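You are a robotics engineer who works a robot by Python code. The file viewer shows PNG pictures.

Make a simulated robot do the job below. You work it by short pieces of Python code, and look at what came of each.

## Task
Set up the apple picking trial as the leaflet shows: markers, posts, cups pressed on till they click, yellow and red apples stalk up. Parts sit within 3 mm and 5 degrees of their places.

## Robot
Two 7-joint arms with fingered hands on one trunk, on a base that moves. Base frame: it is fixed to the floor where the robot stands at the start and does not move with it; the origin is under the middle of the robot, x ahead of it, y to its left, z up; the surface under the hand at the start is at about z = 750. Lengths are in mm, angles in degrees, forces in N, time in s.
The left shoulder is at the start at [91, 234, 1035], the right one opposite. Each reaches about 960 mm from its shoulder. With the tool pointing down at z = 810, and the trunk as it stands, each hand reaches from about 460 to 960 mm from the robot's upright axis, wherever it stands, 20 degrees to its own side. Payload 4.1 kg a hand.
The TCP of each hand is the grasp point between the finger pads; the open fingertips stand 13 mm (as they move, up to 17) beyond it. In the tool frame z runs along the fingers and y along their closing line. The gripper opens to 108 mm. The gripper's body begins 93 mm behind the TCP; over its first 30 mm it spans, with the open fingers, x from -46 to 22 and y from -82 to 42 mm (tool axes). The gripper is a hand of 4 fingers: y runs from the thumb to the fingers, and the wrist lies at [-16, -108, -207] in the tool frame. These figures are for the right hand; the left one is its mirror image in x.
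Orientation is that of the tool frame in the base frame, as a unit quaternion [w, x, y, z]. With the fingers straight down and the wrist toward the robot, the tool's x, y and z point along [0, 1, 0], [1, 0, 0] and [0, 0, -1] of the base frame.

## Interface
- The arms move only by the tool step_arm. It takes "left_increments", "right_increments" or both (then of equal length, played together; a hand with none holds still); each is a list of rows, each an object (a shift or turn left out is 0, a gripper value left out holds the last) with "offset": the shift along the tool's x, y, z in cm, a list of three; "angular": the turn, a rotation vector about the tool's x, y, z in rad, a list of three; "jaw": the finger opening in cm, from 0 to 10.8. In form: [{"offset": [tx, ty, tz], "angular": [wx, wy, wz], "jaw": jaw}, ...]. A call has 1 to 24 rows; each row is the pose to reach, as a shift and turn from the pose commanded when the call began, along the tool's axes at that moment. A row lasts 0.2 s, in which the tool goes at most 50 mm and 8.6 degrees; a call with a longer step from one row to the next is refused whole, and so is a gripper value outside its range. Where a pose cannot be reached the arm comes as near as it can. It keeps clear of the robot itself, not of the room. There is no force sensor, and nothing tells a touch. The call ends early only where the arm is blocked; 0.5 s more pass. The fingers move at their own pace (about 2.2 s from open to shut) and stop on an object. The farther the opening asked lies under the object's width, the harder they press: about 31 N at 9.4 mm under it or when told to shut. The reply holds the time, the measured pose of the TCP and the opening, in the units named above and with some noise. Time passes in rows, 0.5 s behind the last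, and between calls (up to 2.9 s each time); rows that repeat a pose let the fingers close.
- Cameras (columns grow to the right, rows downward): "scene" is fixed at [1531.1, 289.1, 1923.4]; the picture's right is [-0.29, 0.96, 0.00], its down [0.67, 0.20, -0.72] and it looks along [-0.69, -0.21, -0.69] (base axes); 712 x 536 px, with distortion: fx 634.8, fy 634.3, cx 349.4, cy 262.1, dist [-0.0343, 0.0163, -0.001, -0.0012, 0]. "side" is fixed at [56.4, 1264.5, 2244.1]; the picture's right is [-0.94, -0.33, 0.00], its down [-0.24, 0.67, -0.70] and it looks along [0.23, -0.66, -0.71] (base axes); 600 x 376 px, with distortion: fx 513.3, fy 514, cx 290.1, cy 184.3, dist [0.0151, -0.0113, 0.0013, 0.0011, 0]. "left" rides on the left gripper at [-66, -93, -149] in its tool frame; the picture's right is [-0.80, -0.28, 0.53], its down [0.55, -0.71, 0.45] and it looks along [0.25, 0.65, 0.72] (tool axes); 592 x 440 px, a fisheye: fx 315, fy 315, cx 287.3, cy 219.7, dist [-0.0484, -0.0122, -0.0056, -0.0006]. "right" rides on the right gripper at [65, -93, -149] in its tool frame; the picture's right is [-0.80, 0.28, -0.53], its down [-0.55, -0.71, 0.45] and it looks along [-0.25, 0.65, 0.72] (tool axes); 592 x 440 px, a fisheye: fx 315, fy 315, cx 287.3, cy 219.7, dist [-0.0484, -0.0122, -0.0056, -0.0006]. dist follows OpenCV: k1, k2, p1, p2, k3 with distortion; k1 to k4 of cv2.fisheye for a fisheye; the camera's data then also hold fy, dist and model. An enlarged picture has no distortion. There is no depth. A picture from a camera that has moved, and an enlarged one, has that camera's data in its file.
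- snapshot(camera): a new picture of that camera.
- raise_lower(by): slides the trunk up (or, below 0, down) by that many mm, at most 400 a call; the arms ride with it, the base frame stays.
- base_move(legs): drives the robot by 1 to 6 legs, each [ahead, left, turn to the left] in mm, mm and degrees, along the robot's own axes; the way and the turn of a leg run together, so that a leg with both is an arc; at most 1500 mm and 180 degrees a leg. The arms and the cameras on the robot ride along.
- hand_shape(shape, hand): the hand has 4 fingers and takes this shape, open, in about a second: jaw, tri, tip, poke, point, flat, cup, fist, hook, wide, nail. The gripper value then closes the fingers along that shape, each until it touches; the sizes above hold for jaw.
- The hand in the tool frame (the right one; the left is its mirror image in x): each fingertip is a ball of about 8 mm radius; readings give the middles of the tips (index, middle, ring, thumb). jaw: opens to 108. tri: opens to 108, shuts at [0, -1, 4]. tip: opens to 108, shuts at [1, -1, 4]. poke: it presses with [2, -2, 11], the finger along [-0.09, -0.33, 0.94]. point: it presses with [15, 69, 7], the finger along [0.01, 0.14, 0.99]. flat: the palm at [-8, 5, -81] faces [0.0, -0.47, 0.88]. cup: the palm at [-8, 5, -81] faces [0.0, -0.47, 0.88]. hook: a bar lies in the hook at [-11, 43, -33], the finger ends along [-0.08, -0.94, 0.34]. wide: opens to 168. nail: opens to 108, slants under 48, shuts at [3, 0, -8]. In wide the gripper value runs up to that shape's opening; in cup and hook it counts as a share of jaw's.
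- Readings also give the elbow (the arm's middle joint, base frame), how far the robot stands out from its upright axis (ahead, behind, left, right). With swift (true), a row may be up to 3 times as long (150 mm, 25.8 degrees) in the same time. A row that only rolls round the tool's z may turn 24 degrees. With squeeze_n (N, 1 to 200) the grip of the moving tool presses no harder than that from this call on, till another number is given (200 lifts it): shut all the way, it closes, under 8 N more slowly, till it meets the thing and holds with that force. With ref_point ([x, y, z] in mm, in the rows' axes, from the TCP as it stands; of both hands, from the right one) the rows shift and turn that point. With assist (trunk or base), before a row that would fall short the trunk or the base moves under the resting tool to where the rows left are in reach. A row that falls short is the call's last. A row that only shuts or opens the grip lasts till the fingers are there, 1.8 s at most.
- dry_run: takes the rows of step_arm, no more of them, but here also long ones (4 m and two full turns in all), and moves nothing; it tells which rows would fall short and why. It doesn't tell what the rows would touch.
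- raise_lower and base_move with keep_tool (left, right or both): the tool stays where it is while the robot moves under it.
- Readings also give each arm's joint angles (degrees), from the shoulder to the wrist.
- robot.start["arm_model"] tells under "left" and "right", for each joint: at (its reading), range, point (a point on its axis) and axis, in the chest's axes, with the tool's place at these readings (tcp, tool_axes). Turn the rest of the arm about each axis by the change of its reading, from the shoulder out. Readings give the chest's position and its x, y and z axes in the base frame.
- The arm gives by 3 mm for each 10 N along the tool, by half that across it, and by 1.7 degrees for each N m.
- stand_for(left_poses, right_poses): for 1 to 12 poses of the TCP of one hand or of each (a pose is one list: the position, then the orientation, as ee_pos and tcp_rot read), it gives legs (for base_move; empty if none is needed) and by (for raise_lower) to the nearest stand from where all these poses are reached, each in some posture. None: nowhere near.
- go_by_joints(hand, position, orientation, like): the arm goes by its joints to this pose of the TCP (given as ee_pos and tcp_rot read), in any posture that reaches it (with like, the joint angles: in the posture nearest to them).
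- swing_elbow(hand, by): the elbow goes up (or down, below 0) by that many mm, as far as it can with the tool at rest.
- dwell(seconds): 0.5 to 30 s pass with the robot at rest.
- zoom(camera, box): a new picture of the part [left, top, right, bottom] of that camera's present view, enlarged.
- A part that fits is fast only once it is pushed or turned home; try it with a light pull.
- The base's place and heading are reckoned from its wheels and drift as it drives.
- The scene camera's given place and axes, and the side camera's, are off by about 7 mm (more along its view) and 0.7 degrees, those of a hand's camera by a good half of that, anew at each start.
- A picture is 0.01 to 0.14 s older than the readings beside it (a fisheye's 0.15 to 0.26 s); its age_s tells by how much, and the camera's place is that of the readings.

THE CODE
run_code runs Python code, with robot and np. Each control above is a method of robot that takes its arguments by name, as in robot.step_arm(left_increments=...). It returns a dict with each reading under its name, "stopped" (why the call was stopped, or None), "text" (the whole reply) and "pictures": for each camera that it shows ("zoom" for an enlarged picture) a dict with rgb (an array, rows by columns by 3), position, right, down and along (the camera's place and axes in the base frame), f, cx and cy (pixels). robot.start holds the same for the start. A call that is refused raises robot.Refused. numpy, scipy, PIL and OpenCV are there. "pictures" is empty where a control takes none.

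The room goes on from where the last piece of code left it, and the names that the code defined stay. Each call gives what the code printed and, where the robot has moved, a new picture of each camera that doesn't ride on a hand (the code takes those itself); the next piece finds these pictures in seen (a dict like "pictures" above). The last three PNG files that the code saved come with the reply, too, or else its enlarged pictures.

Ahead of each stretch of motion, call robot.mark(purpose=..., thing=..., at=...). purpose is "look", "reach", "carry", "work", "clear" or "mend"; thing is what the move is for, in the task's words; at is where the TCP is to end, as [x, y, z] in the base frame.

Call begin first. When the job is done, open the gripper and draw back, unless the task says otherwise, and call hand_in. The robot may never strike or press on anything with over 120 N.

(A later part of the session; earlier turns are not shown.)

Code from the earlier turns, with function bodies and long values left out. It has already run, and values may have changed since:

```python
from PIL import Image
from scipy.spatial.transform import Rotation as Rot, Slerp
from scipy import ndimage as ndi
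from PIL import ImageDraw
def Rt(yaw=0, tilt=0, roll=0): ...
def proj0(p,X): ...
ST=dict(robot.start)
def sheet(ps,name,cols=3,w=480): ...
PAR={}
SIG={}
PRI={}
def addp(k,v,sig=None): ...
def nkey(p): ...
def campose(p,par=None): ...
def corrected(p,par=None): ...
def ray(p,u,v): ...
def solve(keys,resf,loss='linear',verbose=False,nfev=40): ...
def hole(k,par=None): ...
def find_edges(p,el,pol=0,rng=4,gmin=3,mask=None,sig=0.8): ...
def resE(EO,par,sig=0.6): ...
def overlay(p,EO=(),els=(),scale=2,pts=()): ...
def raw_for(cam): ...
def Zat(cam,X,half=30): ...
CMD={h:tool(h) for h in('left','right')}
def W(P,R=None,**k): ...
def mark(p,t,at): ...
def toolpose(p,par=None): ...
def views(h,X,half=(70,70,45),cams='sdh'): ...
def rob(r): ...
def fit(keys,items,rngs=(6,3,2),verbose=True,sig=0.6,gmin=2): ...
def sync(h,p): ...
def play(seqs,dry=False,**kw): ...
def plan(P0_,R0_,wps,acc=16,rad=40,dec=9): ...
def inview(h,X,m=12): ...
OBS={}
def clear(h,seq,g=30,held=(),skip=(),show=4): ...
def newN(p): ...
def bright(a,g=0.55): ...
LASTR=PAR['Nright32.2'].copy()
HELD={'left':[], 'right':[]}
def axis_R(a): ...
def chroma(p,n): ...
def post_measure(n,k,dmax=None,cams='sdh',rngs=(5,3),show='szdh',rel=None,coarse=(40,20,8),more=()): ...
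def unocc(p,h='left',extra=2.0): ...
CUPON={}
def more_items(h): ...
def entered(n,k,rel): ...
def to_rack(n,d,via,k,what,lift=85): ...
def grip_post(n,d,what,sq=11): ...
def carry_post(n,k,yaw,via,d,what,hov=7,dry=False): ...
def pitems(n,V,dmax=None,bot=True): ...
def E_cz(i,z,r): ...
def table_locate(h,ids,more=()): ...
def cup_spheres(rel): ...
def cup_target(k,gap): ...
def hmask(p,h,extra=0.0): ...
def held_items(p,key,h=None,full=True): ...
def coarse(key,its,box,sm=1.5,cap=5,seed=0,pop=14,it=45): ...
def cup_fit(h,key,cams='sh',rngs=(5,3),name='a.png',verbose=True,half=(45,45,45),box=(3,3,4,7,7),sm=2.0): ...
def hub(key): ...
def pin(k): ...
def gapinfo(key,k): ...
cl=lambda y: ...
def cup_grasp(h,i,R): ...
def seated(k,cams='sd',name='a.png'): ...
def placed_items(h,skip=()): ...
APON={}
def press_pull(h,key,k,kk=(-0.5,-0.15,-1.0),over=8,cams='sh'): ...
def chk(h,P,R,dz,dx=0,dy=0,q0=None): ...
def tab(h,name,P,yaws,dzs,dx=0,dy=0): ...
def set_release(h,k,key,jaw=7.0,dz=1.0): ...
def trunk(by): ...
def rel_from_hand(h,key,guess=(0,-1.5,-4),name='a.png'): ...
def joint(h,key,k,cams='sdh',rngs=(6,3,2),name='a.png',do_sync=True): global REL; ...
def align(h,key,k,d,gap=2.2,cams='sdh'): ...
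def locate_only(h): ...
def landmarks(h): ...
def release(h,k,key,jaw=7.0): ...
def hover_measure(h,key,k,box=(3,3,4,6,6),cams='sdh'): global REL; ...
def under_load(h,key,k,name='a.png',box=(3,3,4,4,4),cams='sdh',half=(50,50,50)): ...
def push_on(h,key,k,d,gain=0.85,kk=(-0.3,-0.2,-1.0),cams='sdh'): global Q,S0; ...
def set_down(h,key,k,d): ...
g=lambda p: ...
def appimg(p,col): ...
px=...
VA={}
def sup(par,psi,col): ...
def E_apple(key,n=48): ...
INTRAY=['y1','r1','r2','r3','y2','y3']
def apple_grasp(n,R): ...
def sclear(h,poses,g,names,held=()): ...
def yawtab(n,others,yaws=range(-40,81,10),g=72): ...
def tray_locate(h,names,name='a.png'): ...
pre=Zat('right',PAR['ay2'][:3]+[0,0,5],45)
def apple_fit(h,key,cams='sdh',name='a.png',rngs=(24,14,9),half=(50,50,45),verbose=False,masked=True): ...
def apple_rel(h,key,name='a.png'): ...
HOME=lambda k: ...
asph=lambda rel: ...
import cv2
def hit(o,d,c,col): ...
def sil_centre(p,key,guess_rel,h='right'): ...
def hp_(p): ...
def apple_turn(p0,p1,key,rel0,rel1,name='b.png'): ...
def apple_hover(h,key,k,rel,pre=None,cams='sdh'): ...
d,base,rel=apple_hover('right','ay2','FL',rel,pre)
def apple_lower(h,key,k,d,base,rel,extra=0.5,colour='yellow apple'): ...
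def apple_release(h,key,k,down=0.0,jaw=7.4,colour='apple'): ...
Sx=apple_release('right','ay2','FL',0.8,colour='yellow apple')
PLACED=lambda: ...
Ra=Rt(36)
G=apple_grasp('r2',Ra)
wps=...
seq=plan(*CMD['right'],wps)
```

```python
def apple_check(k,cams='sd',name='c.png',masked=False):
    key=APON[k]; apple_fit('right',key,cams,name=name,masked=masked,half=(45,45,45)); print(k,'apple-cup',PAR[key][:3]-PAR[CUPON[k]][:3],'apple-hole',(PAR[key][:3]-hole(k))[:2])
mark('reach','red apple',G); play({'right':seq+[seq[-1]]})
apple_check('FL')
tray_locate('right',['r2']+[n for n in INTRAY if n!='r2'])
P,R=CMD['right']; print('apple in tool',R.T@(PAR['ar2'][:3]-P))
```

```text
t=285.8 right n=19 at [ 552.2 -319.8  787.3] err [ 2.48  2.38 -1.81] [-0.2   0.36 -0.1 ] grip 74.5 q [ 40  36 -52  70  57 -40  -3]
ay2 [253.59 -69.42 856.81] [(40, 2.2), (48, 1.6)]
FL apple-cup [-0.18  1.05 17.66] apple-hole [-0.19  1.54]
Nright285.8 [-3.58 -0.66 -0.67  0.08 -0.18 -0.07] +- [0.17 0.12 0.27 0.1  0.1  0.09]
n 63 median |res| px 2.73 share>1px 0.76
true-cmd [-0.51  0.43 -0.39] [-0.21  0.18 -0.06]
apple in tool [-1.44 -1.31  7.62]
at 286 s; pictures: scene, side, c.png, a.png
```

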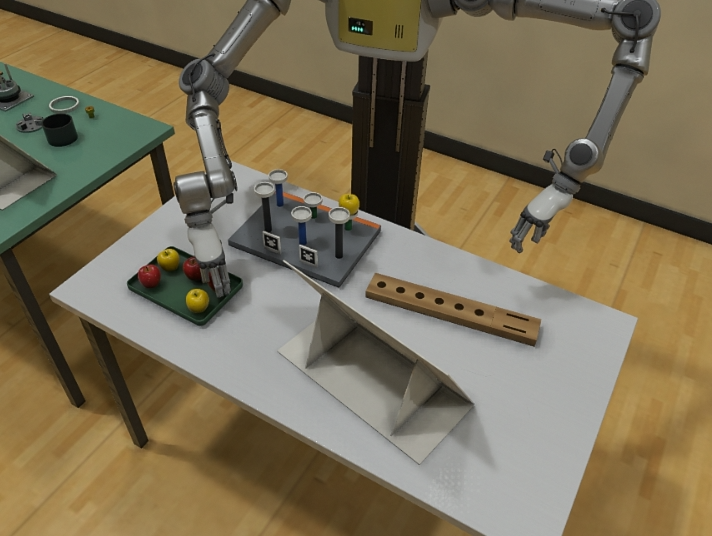

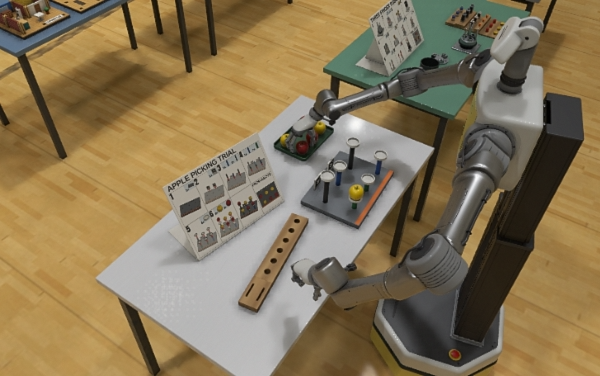

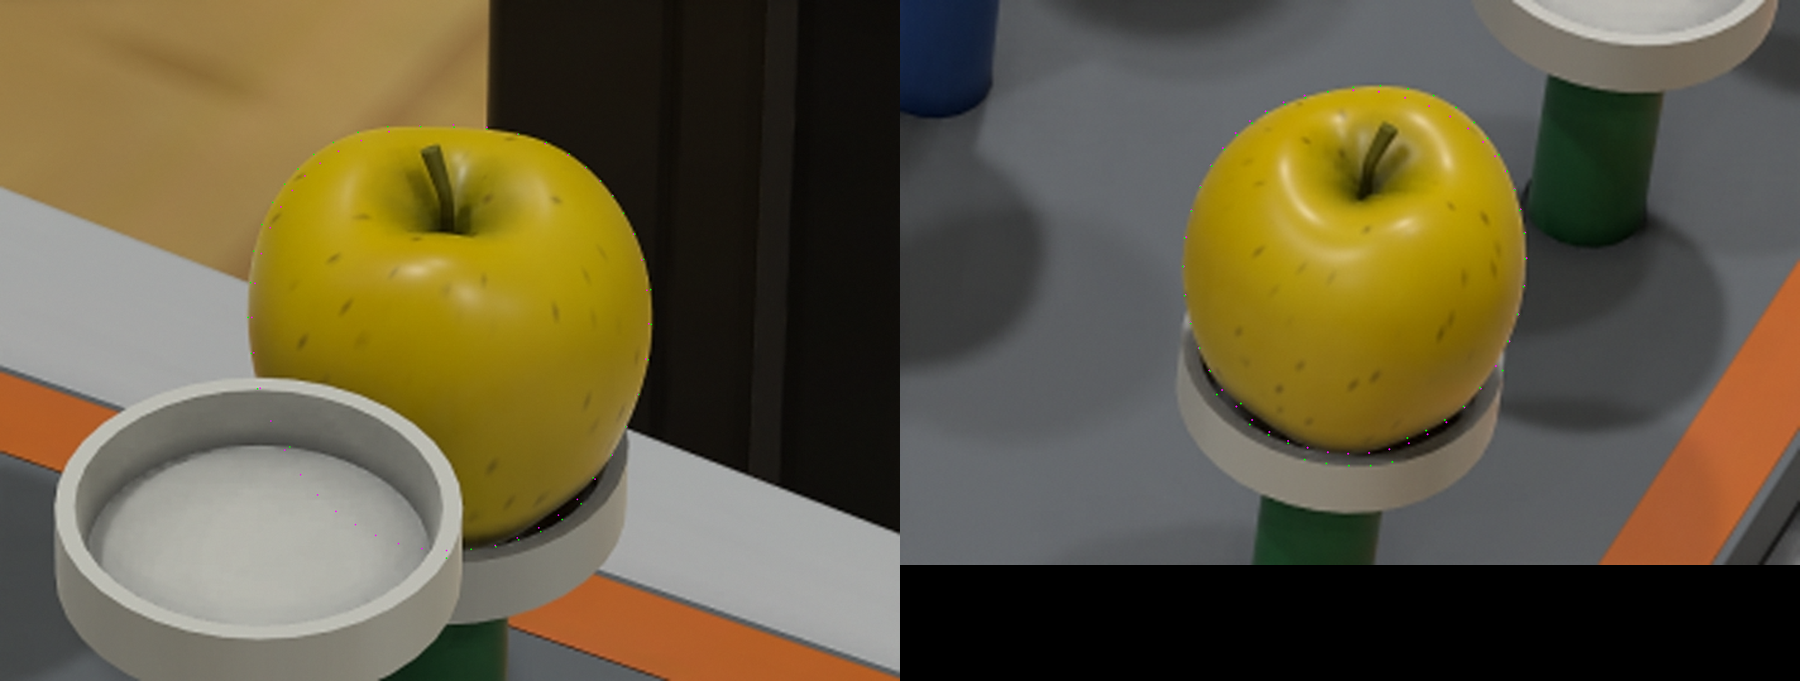

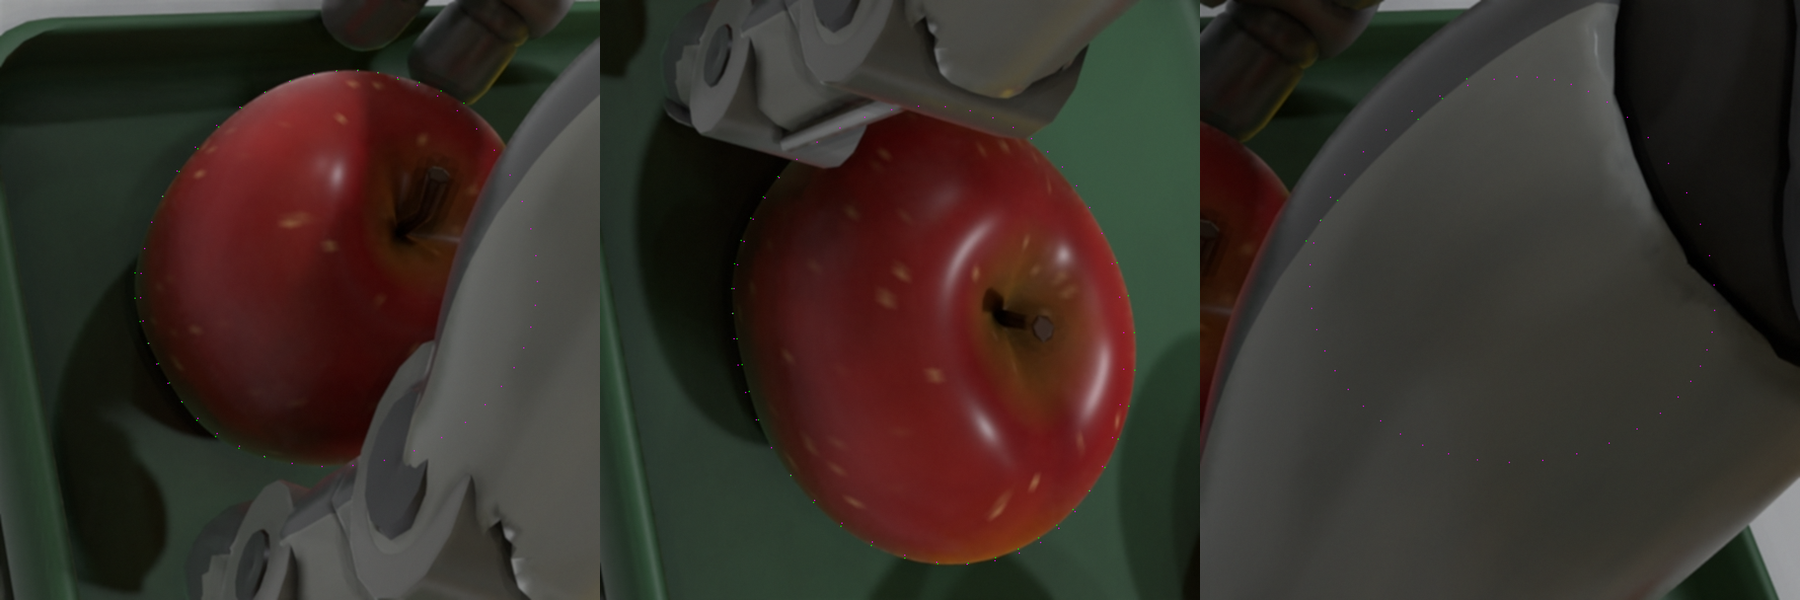

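```python
def appimg(p,col):
    im=p['rgb'].astype(float); R_,G_,B_=im[...,0],im[...,1],im[...,2]
    v=(R_-B_)/(R_+B_+24) if col=='y' else (R_-G_)/(R_+G_+24)
    q=dict(p); q['rgb']=np.repeat(np.clip(v*200+40,0,255)[...,None],3,2).astype(np.uint8); q['orig']=p; return q
keep={k:PAR[k].copy() for k in ['a'+n for n in px]}
T0={'y1':[517.62,-477.84,780.93],'r1':[529.06,-399.3,780.81],'r2':[548.98,-323.71,781.11],'r3':[586.55,-494.99,781.58],'y2':[608.87,-424.52,780.87],'y3':[626.27,-344.09,780.96]}
for n in px: addp('a'+n,np.r_[T0[n],0,0],[5,5,5,.01,.01])
VC={n:[appimg(p,n[0]) for p in VA[n]] for n in px}
EO=fit(['ashy','ashr']+['a'+n for n in px],[(p,E_apple('a'+n),-1) for n in px for p in VC[n]],(10,8),gmin=3,sig=2)
TRAYPOS={n:PAR['a'+n][:3].copy() for n in px}; PAR['ay2']=keep['ay2']
def cupmask(p,h=None,extra=1.5):
    o=campose(p)[0]; hm=hmask(p,h,extra) if h else None; C=[PAR[u][:3] for u in CUPON.values()]
    def m(X,uv,i):
        if hm is not None and not hm(X,uv,i): return False
        d=(o-X)/np.linalg.norm(o-X)
        for c in C:
            for dz in(0.5,-4,-8,-11):
                t=(c[2]+dz-X[2])/d[2]
                if t>0:
                    r=np.linalg.norm((X+t*d-c)[:2])
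                    if r<27.5 and (r>22.3 or dz<-7 or t>25): return False
        return True
    return m
def apple_fit(h,key,cams='sdh',name='a.png',rngs=(24,14,9),half=(50,50,45),verbose=False,masked=True):
    V=views(h,PAR[key][:3],half,cams); PRI[key]=PAR[key].copy(); W_={k:appimg(p,key[1]) for k,p in V.items()}; its=[(p,E_apple(key),-1,cupmask(p,h if masked else None)) for p in W_.values()]
    EO=fit([key],its,rngs,verbose=verbose,gmin=2.5,sig=2.5)
    for m in EO: m['p']=m['p']['orig']
    sheet([overlay(V[k],EO) for k in V],name,len(V),min(900,1900//len(V)))
    print(key,PAR[key][:3],[(len(m['idx']),float(np.median(np.abs(resE([m],PAR,1))).round(1))) for m in EO if len(m['idx'])]); return V
apple_check('FL')
```

```text
ashy [28.7   0.75 -1.17 -0.64] +- [0.2  0.33 0.13 0.17]
ashr [28.98  0.74 -1.85 -0.72] +- [0.2  0.33 0.13 0.16]
ay1 [ 517.73 -477.82  781.52   -0.     -0.  ] +- [0.13 0.17 0.25 0.01 0.01]
ar1 [ 528.89 -399.37  782.04    0.     -0.  ] +- [0.14 0.14 0.25 0.01 0.01]
ar2 [ 549.18 -323.65  782.14   -0.     -0.  ] +- [0.12 0.13 0.26 0.01 0.01]
ar3 [ 586.32 -494.99  782.3     0.      0.  ] +- [0.12 0.14 0.25 0.01 0.01]
ay2 [ 608.65 -424.78  781.02    0.      0.  ] +- [0.12 0.13 0.24 0.01 0.01]
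ay3 [ 626.1  -344.19  781.26   -0.     -0.  ] +- [0.13 0.14 0.26 0.01 0.01]
n 565 median |res| px 1.82 share>1px 0.7
ay2 [253.42 -69.28 857.24] [(31, 2.5), (38, 1.1)]
FL apple-cup [-0.35  1.19 18.1 ] apple-hole [-0.35  1.68]
at 286 s; pictures: c.png
```

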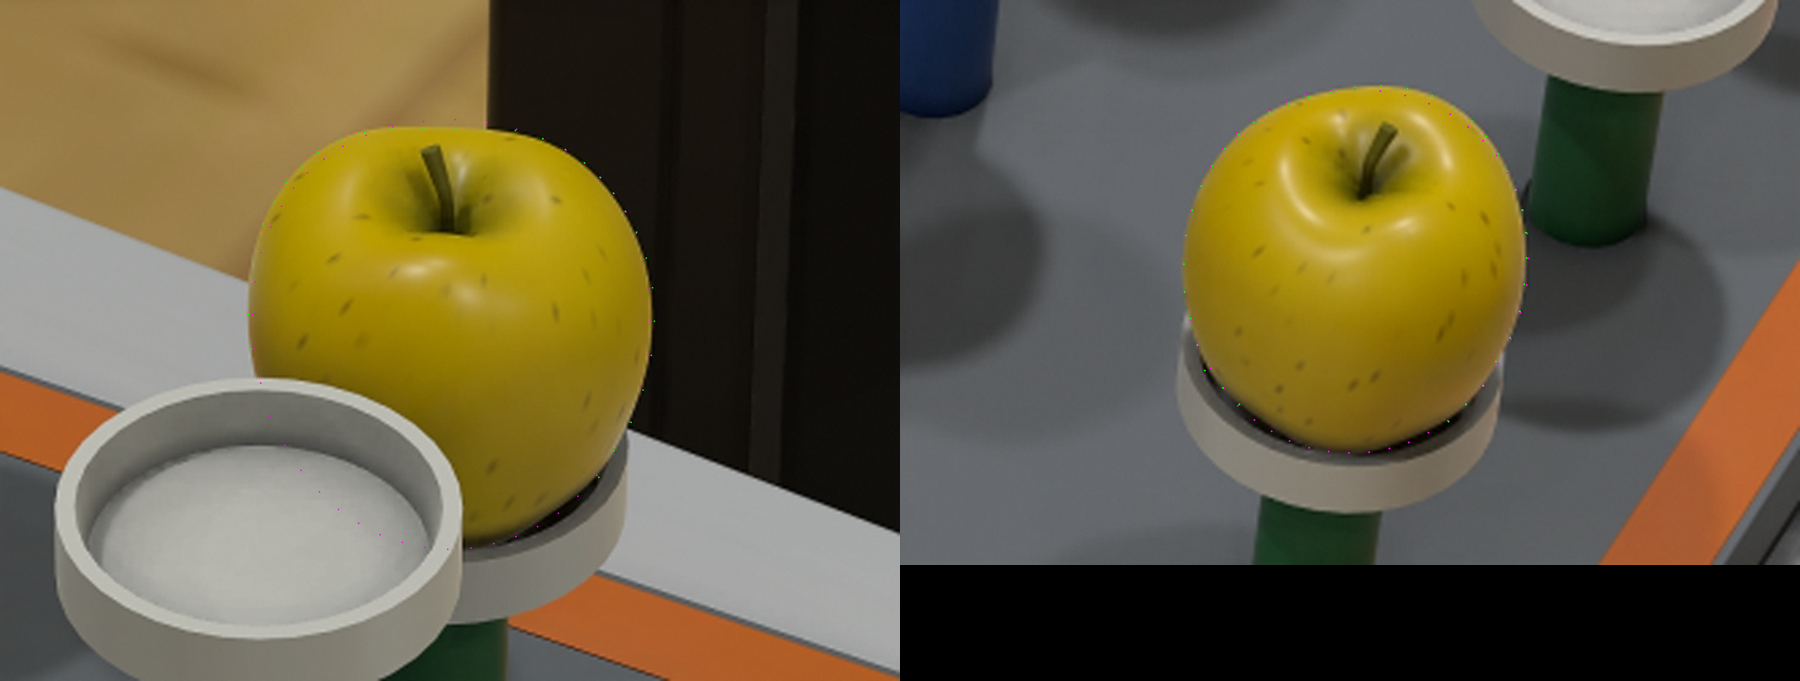

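```python
HOME=lambda k,col=None: PAR[CUPON[k]][:3]+[0,0,18.1 if WANT[k]=='y' else 19.1]
WANT={'FL':'y','FM':'r','FR':'r','BL':'r','BM':'y','BR':'y'}
def apple_close(n):
    global pre
    key='a'+n; pre=Zat('right',PAR[key][:3],45); P,R=CMD['right']
    play({'right':[(P,R,0)]},squeeze_n=10); print(ST['right_fingertips']); INTRAY.remove(n)
    rel0=R.T@(PAR[key][:3]-P); p=Zat('right',PAR[key][:3],45); newN(p); PAR[nkey(p)]=LASTR.copy()
    c,Pt,R_=sil_centre(p,key,rel0); c0,P0_,R0_=sil_centre(pre,key,rel0); rel=rel0+R_.T@(c-Pt)-R0_.T@(c0-P0_); print('rel',rel0,rel); sheet([pre,p],'a.png',2,600); return rel
rel=apple_close('r2')
def placetab(k,yaws,rel=np.array([-1,-1,7.5]),g=72,extra=()):
    out=[]
    for y in yaws:
        R=Rt(y); G=HOME(k)-R@rel; b=sclear('right',[(G+[0,0,z],R) for z in range(0,50,5)],g,PLACED()+list(extra)); r=chk('right',G,R,0); r2=chk('right',G+[0,0,90],R,0)
        sv=CMD['right']; CMD['right']=(G+[0,0,50],R); import io,contextlib
        with contextlib.redirect_stdout(io.StringIO()): c=clear('right',[(G+[0,0,z],R,None) for z in range(40,-1,-10)],g,skip=(k,))
        CMD['right']=sv; out.append('%d: %.0f%s,%.0f m%s/%s'%(y,min(b[0],99),b[1] or '',c,'%d'%r[2] if r[1]<2 else 'x','%d'%r2[2] if r2[1]<2 else 'x'))
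    print(k,' | '.join(out))
placetab('FM',range(0,101,10))
addp('arX',np.r_[HOME('FM'),0,0]); placetab('FR',range(0,111,10),extra=['rX'])
```

```text
t=287.3 right n=1 at [ 552.2 -319.7  787.5] err [ 2.99  2.05 -1.22] [-0.05  0.08 -0.04] grip 48.0 q [ 40  36 -52  70  57 -40  -3]
[[10.7, 29.3, 4.7], [-8.8, 30.0, 4.8], [-26.9, -7.8, -59.7], [-2.5, -36.1, 3.2]]
rel [-1.51 -1.11  6.59] [-2.27 -2.67  7.16]
FM 0: 64y2,23 m17/8 | 10: 56y2,21 m14/3 | 20: 47y2,21 m12/0 | 30: 38y2,25 m11/x | 40: 30y2,32 m12/0 | 50: 24y2,37 m12/1 | 60: 20y2,32 m13/2 | 70: 19y2,28 m14/3 | 80: 18y2,27 m15/5 | 90: 17y2,28 m16/7 | 100: 20y2,32 m18/13
FR 0: 70rX,23 m2/x | 10: 63rX,21 m1/x | 20: 56rX,21 m1/x | 30: 50rX,25 m2/x | 40: 45rX,32 m4/x | 50: 41rX,40 m5/x | 60: 39rX,42 m6/x | 70: 39rX,46 m7/x | 80: 36rX,51 m8/x | 90: 36rX,58 m27/21 | 100: 37rX,61 m32/24 | 110: 41rX,63 m34/27
at 287 s; pictures: scene, side, a.png
```

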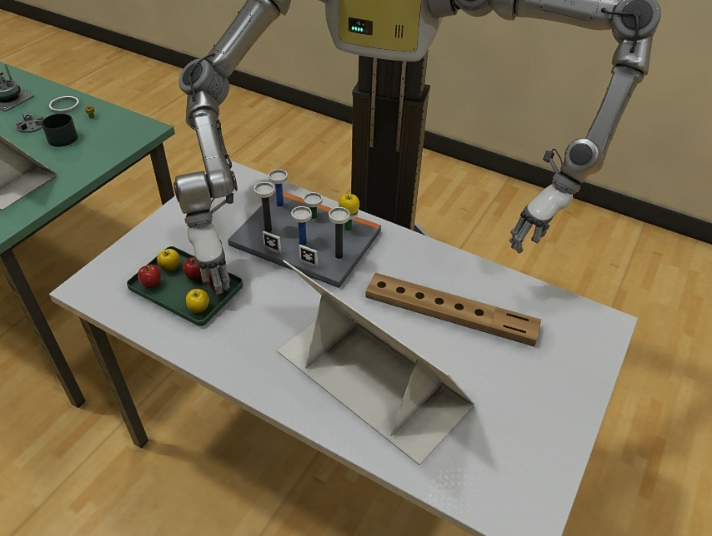

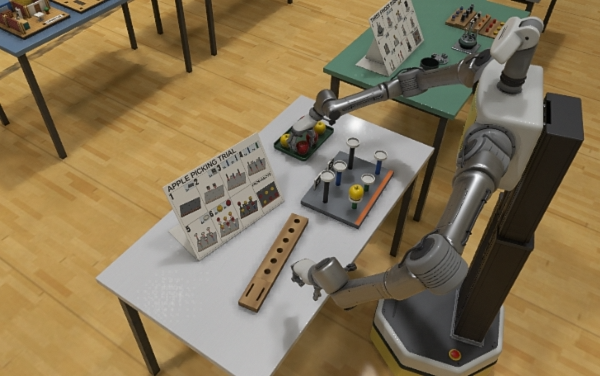

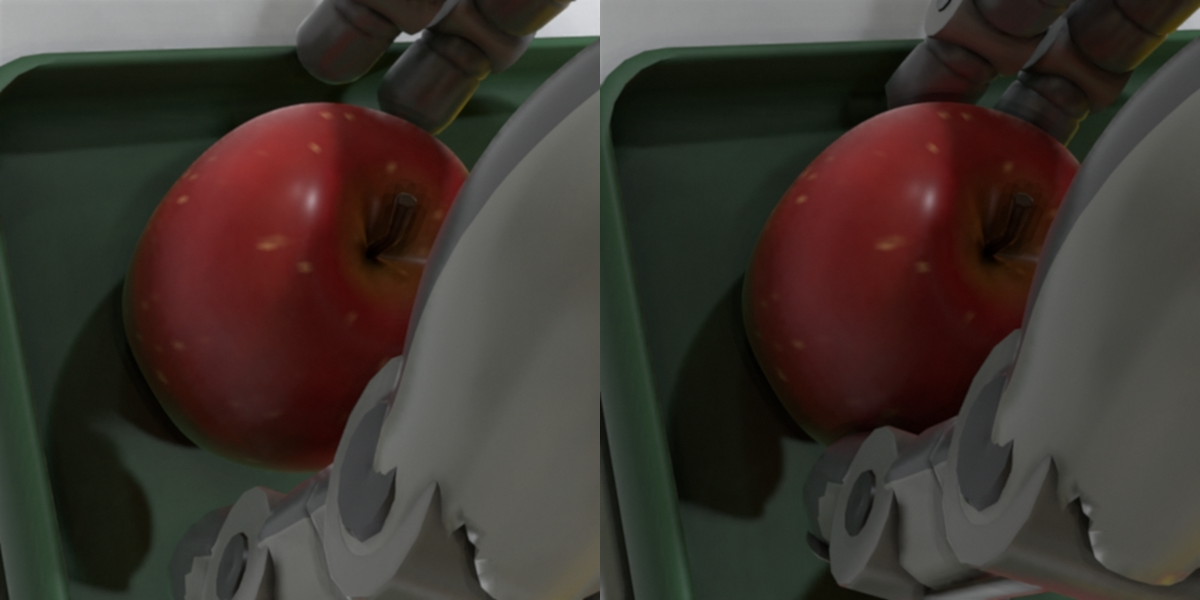

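```python
P0_=CMD['right'][0]
for yaw in (45,60,75):
    Q=Rt(yaw); T=HOME('FM')+[0,0,13]-Q@rel
    wps=[W(P0_+[0,0,75],v=30,r=25),W([450,-205,935],Rt((yaw+36)/2),r=50),W([345,-168,940],Q,r=40),W([T[0]+12,T[1]+1,932],Q,r=28),W(T,Q,v=20)]
    seq=plan(*CMD['right'],wps); c=clear('right',seq,52,asph(rel),show=6,skip=('tray',)); print(sclear('right',[s[:2] for s in seq],52,INTRAY+PLACED(),asph(rel))); r=play({'right':seq},dry=True)
for yaw in (60,75,85):
    Q=Rt(yaw); T=HOME('FR')+[0,0,13]-Q@rel
    wps=[W(P0_+[0,0,75],v=30,r=25),W([400,-400,900],Rt((yaw+36)/2),r=50),W([270,-385,928],Q,r=40),W([T[0]+6,T[1]-15,930],Q,r=15),W(T,Q,v=20)]
    seq=plan(*CMD['right'],wps); c=clear('right',seq,52,asph(rel),show=6,skip=('tray',)); r=play({'right':seq},dry=True)
```

```text
17 rows, clearance [('FM', (0.7, 25)), ('BM', (20.0, 25)), ('BL', (43.8, 1)), ('BR', (47.1, 15)), ('FR', (49.4, 16)), ('FL', (52.0, 0))]
(18.7, 'r1', 24)
17 rows; ['every row is in reach']
17 rows, clearance [('FM', (0.7, 25)), ('BM', (20.0, 25)), ('BL', (41.4, 1)), ('FR', (43.0, 16)), ('BR', (43.3, 15)), ('FL', (50.4, 0))]
(18.7, 'r1', 24)
17 rows; ['every row is in reach']
17 rows, clearance [('FM', (0.7, 25)), ('BM', (19.9, 25)), ('BL', (39.1, 6)), ('FR', (39.5, 16)), ('BR', (41.1, 15)), ('FL', (49.8, 6))]
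(18.7, 'r1', 24)
17 rows; ['every row is in reach']
16 rows, clearance [('FR', (1.3, 25)), ('BR', (25.2, 6)), ('FM', (79.2, 0)), ('board', (86.1, 25)), ('BM', (103.6, 6)), ('sR', (105.4, 23))]
16 rows; ['every row is in reach']
16 rows, clearance [('FR', (1.3, 25)), ('BR', (27.0, 6)), ('FM', (80.2, 0)), ('board', (86.2, 25)), ('sR', (105.4, 23)), ('BM', (108.5, 6))]
16 rows; ['every row is in reach']
16 rows, clearance [('FR', (1.3, 25)), ('BR', (28.9, 6)), ('FM', (79.9, 5)), ('board', (86.3, 25)), ('sR', (104.8, 0)), ('BM', (113.7, 6))]
16 rows; ['every row is in reach']
at 287 s; pictures: scene, side
```

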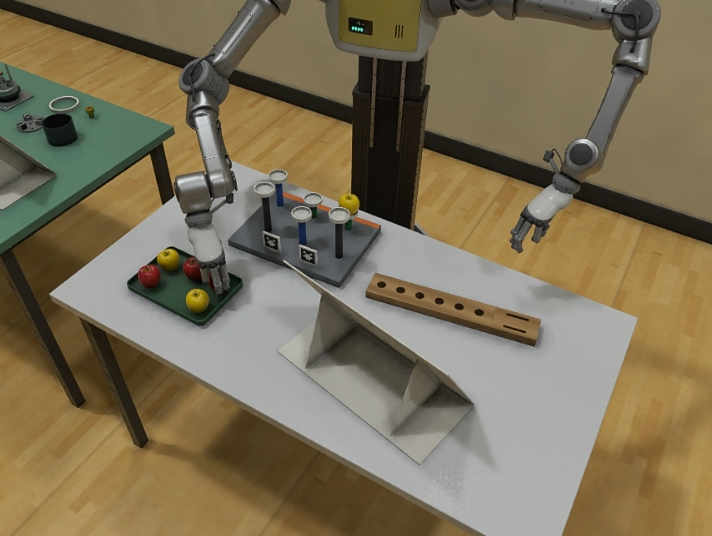

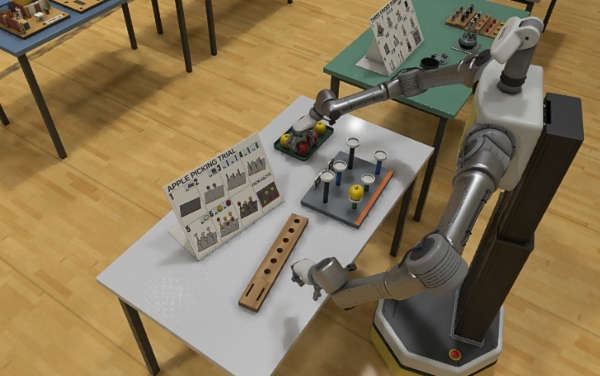

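```python
Q=Rt(50); T=HOME('FM')+[0,0,14]-Q@rel
wps=[W(P0_+[0,0,75],v=30,r=25),W([450,-205,935],Rt(43),r=50),W([345,-168,941],Q,r=40),W([T[0]+10,T[1]+1,934],Q,r=28),W(T,Q,v=20)]
seq=plan(*CMD['right'],wps); clear('right',seq,52,asph(rel),show=3,skip=('tray',))
mark('carry','red apple',T); LASTR[:]=[-1.8,-0.3,0.3,0.05,-0.2,0]
play({'right':seq+[seq[-1]]})
d,base,rel=apple_hover('right','ar2','FM',rel,pre)
```

```text
17 rows, clearance [('FM', (1.7, 25)), ('BM', (21.5, 25)), ('BL', (43.4, 1))]
t=291.4 right n=18 at [ 234.7 -174.4  878. ] err [ 2.57  0.88 -1.46] [-0.06  0.51 -0.13] grip 44.6 q [ 18  44 -60 134  20 -66  29]
Nright291.4 [-2.62 -0.61  0.18  0.09 -0.27  0.07] +- [0.03 0.05 0.   0.02 0.02 0.02]
n 129 median |res| px 0.33 share>1px 0.09
true-cmd [ 0.24 -0.16 -0.93] [-0.05  0.19 -0.22]
pred [ 232.36 -178.95  871.37]
ar2 [ 231.93 -178.55  871.4 ] [(18, 2.0), (30, 1.8), (26, 2.6)]
apple-home [-0.23  0.24 13.11] rel [-1.68 -2.65  7.13] [[10.1, 28.3, 4.3], [-9.9, 29.6, 5.1], [-28.2, -3.9, -71.0], [-3.1, -35.7, 1.9]]
spots 18 of 25 turn in tool deg [ 0.42 -0.25  0.82] axis lean deg [0.15 0.29] shift in hand [-0.86 -1.25  0.35]
base offset [-0.3  0.1]
at 291 s; pictures: scene, side, a.png, b.png
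```

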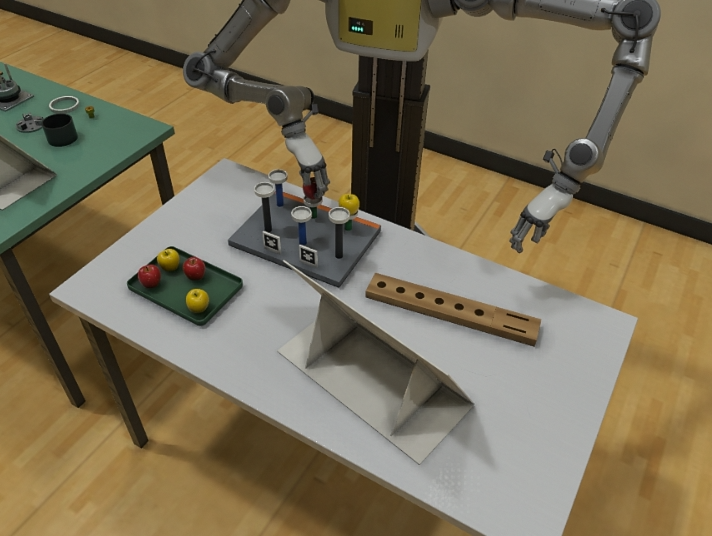

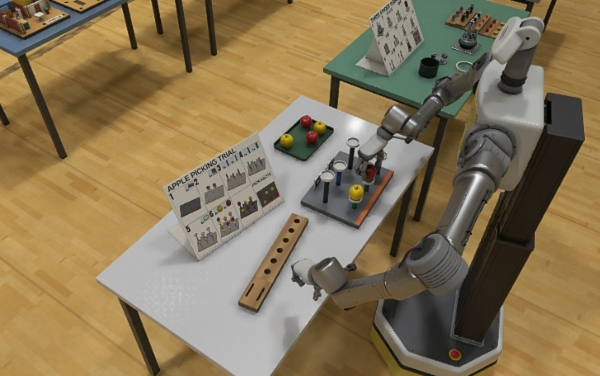

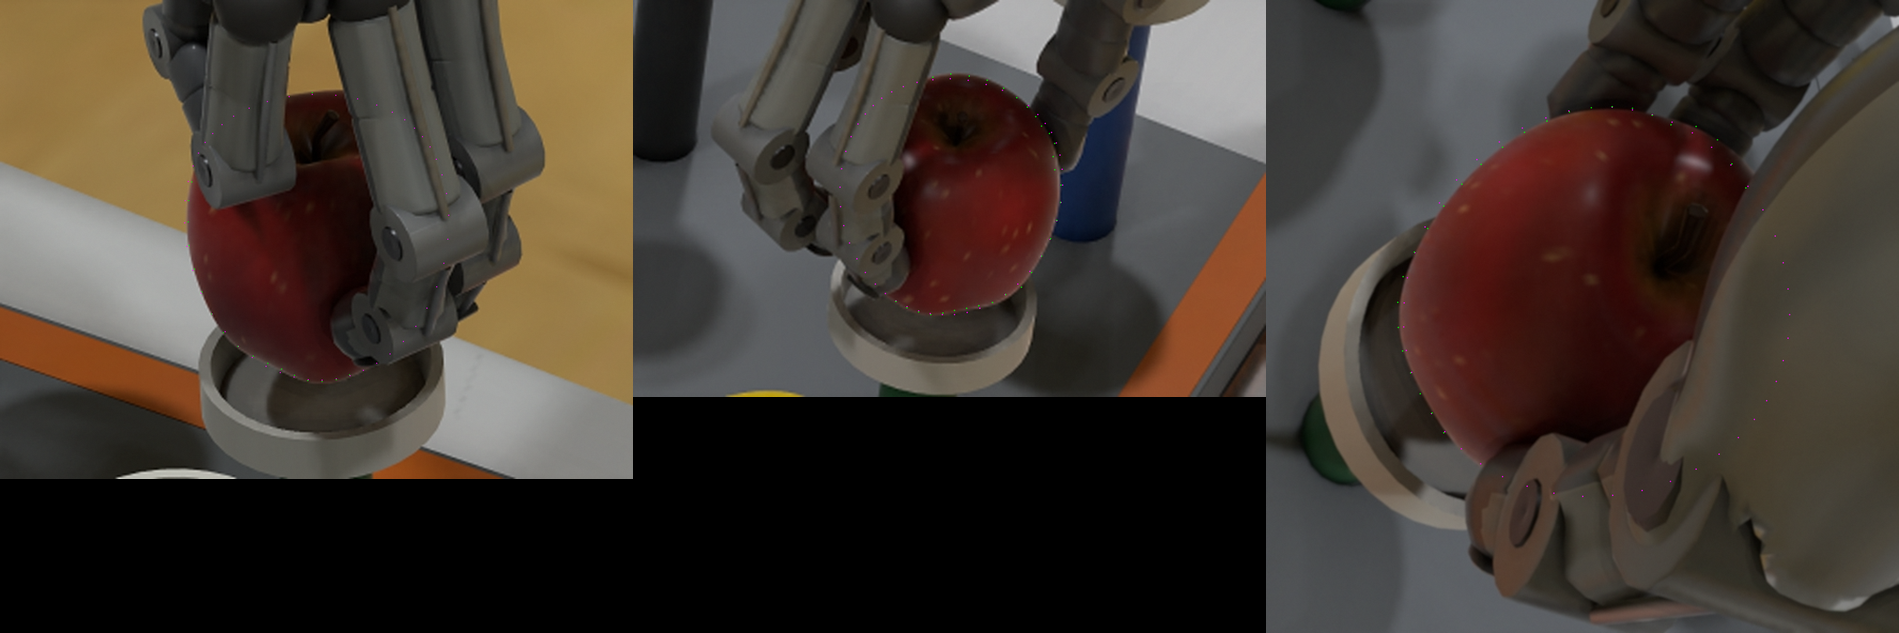

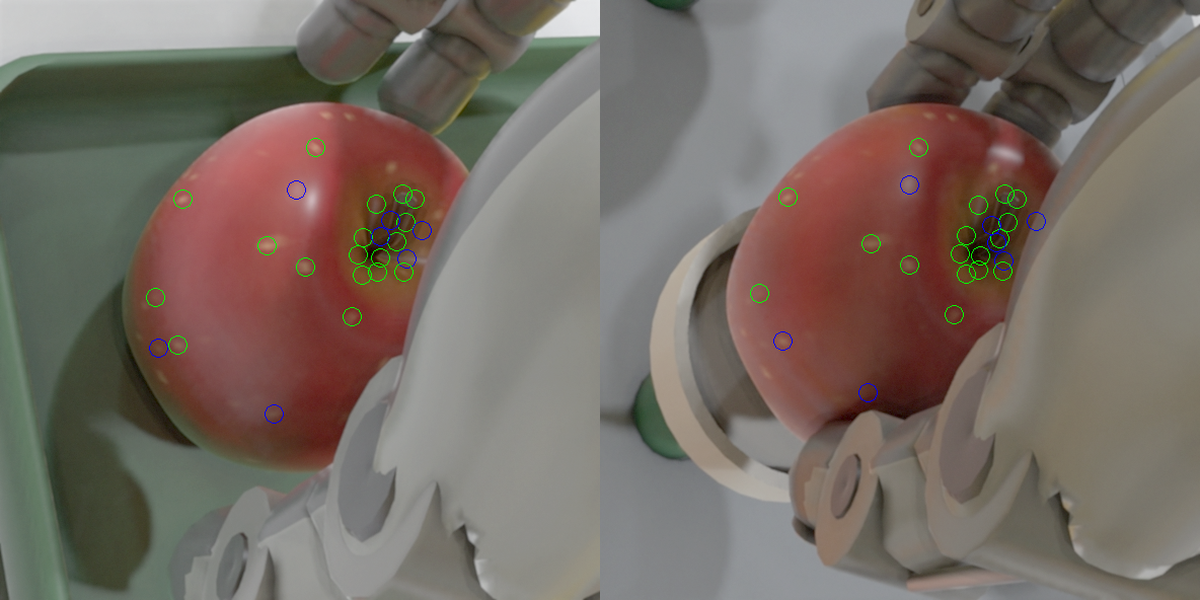

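```python
d2=apple_lower('right','ar2','FM',d,base,rel,extra=0.4,colour='red apple')
assert np.hypot(*d2[:2])<1.5 and d2[2]<1.3
Sx=apple_release('right','ar2','FM',max(0,d2[2]) if d2[2]>0.6 else 0,colour='red apple')
yawtab('r1',[m for m in INTRAY if m!='r1'],g=74)
Ra=Rt(30); G=apple_grasp('r1',Ra)-[0,0,1]; print(G)
wps=[W(Sx+[2,0,58],v=30,r=15),W([345,-170,935],Rt(47),r=40),W([455,-215,925],Rt(40),r=50),W(G+[-5,10,95],Ra,r=30),W(G+[0,0,14],Ra,v=25,r=8),W(G,Ra,v=18)]
seq=plan(*CMD['right'],wps); c=clear('right',seq,74,show=5); print(sclear('right',[s[:2] for s in seq],74,[n for n in INTRAY if n!='r1']),sclear('right',[s[:2] for s in seq],74,['r1']),sclear('right',[s[:2] for s in seq],74,PLACED())); r=play({'right':seq},dry=True)
```

```text
t=292.9 right n=5 at [ 235.1 -174.4  865.6] err [2.35 1.16 0.58] [-0.16  0.25  0.09] grip 44.8 q [ 17  44 -61 132  19 -64  28]
Nright292.9 [-1.93  0.29  1.16  0.08 -0.31  0.07] +- [0.06 0.08 0.07 0.02 0.03 0.03]
n 100 median |res| px 0.76 share>1px 0.45
true-cmd [0.46 0.03 0.58]
ar2 [ 233.13 -178.75  859.11] [(14, 5.1), (30, 1.5), (24, 2.9)]
apple-home [0.98 0.04 0.82] rel [-2.02 -2.49  6.49]
t=294.7 right n=2 at [ 236.6 -174.   864.6] err [3.85 1.56 0.4 ] [-0.16  0.25  0.09] grip 76.2 q [ 17  44 -61 132  19 -64  28]
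r1 -40: 17.5r3/44 -30: 22.3r3/51 -20: 29.5r3/59 -10: 30.1y3/66 0: 23.3y3/66 10: 18.9y3/67 20: 17.6y3/68 30: 17.6y3/67 40: 16.3y3/67 50: 10.4y1/62 60:  4.3y1/55 70: -0.3y1/45 80: -2.6y1/30
[ 529.79 -397.93  789.04]
18 rows, clearance [('tray', (12.7, 15)), ('FM', (20.7, 15)), ('BR', (32.2, 15)), ('BL', (34.3, 1)), ('BM', (36.4, 5))]
(17.4, 'y3', 6) (5.0, 'r1', 15) (5.8, 'r2', 15)
18 rows; ['every row is in reach']
at 295 s; pictures: scene, side, a.png
```

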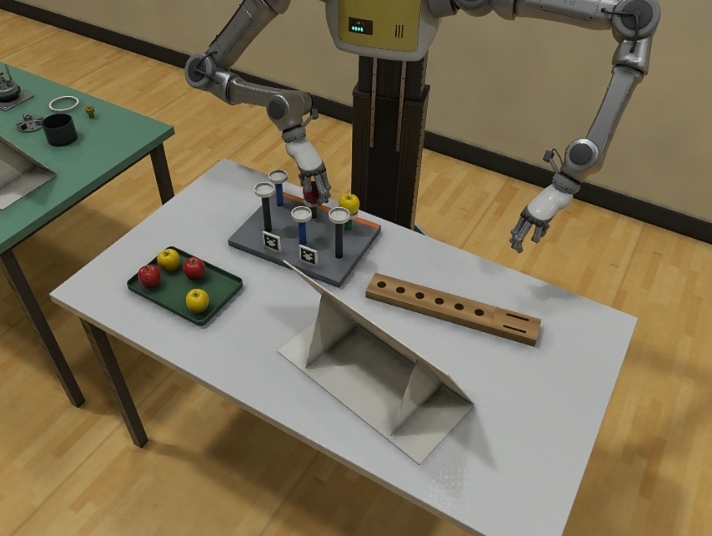

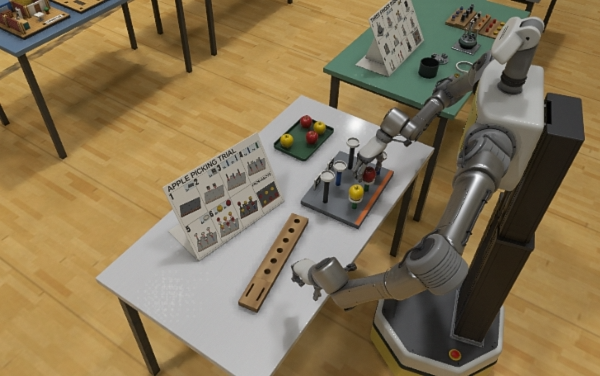

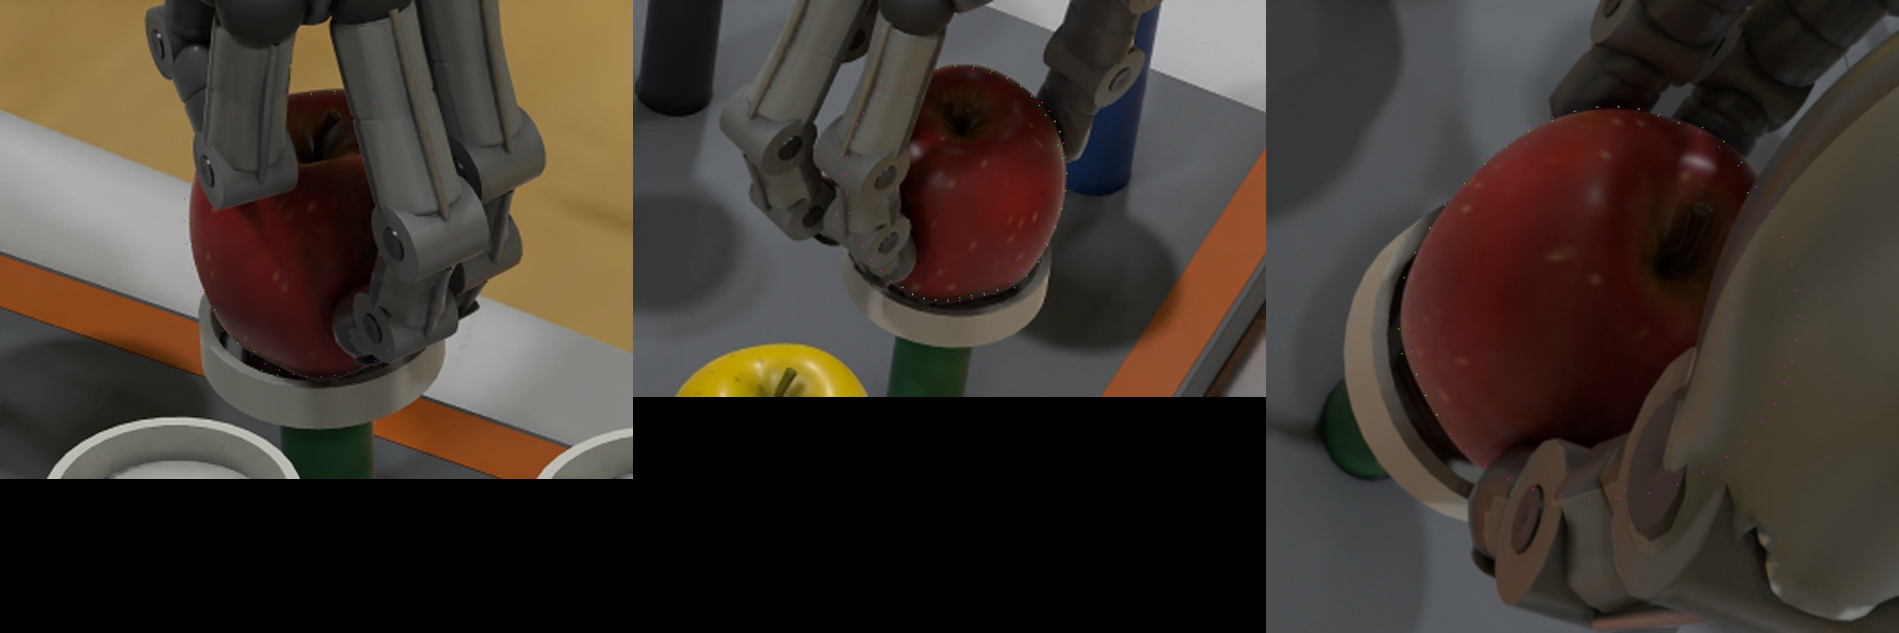

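```python
Ra=Rt(38); G=apple_grasp('r1',Ra)-[0,0,1]
wps=[W(Sx+[2,0,60],v=30,r=15),W([345,-170,935],Rt(47),r=40),W([455,-215,925],Rt(42),r=50),W(G+[-5,10,95],Ra,r=30),W(G+[0,0,14],Ra,v=25,r=8),W(G,Ra,v=18)]
seq=plan(*CMD['right'],wps); c=clear('right',seq,74,show=3); print(sclear('right',[s[:2] for s in seq],74,[n for n in INTRAY if n!='r1']))
mark('reach','red apple',G); LASTR[:3]=[-3.6,-0.6,-0.3]; play({'right':seq+[seq[-1]]})
apple_check('FM')
def tray_locate(h,names,name='a.png'):
    its=[]
    for n in names:
        if inview(h,PAR['a'+n][:3],25): its.append((appimg(Zat(h,PAR['a'+n][:3],42),n[0]),E_apple('a'+n),-1))
    p=its[0][0]; newN(p); k=nkey(p); L=LASTR; PAR[k]=L.copy(); m=unocc(p,h,2); SIG[k]=np.array([2,2,2,.05,.05,.05]); PRI[k]=L.copy()
    EO=fit([k],[a+(m,) for a in its],(30,16,10),gmin=2.5,sig=3); L[:3]=PAR[k][:3]; sync(h,p)
    for m in EO: m['p']=m['p']['orig']
    sheet([overlay(a[0]['orig'],EO) for a in its],name,min(4,len(its)),480)
tray_locate('right',['r1']+[n for n in INTRAY if n!='r1'])
P,R=CMD['right']; print('apple in tool',R.T@(PAR['ar1'][:3]-P))
```

```text
18 rows, clearance [('tray', (15.7, 15)), ('FM', (20.7, 15)), ('BR', (32.2, 15))]
(16.1, 'y3', 6)
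t=298.6 right n=19 at [ 534.  -398.2  787.1] err [ 4.42 -0.38 -1.94] [-0.21  0.36 -0.05] grip 75.6 q [ 38  43 -50  71  69 -39 -15]
ar2 [ 231.78 -178.7   858.1 ] [(43, 2.1), (48, 2.4)]
FM apple-cup [-0.37  0.08 18.9 ] apple-hole [-0.59  0.16]
Nright298.6 [-3.08 -0.63  1.29  0.09 -0.27  0.05] +- [0.13 0.1  0.21 0.05 0.05 0.04]
n 83 median |res| px 1.84 share>1px 0.73
true-cmd [-0.34 -1.38  1.05] [-0.04 -0.03  0.2 ]
apple in tool [ 0.09 -0.38  8.05]
at 299 s; pictures: scene, side, c.png, a.png
```

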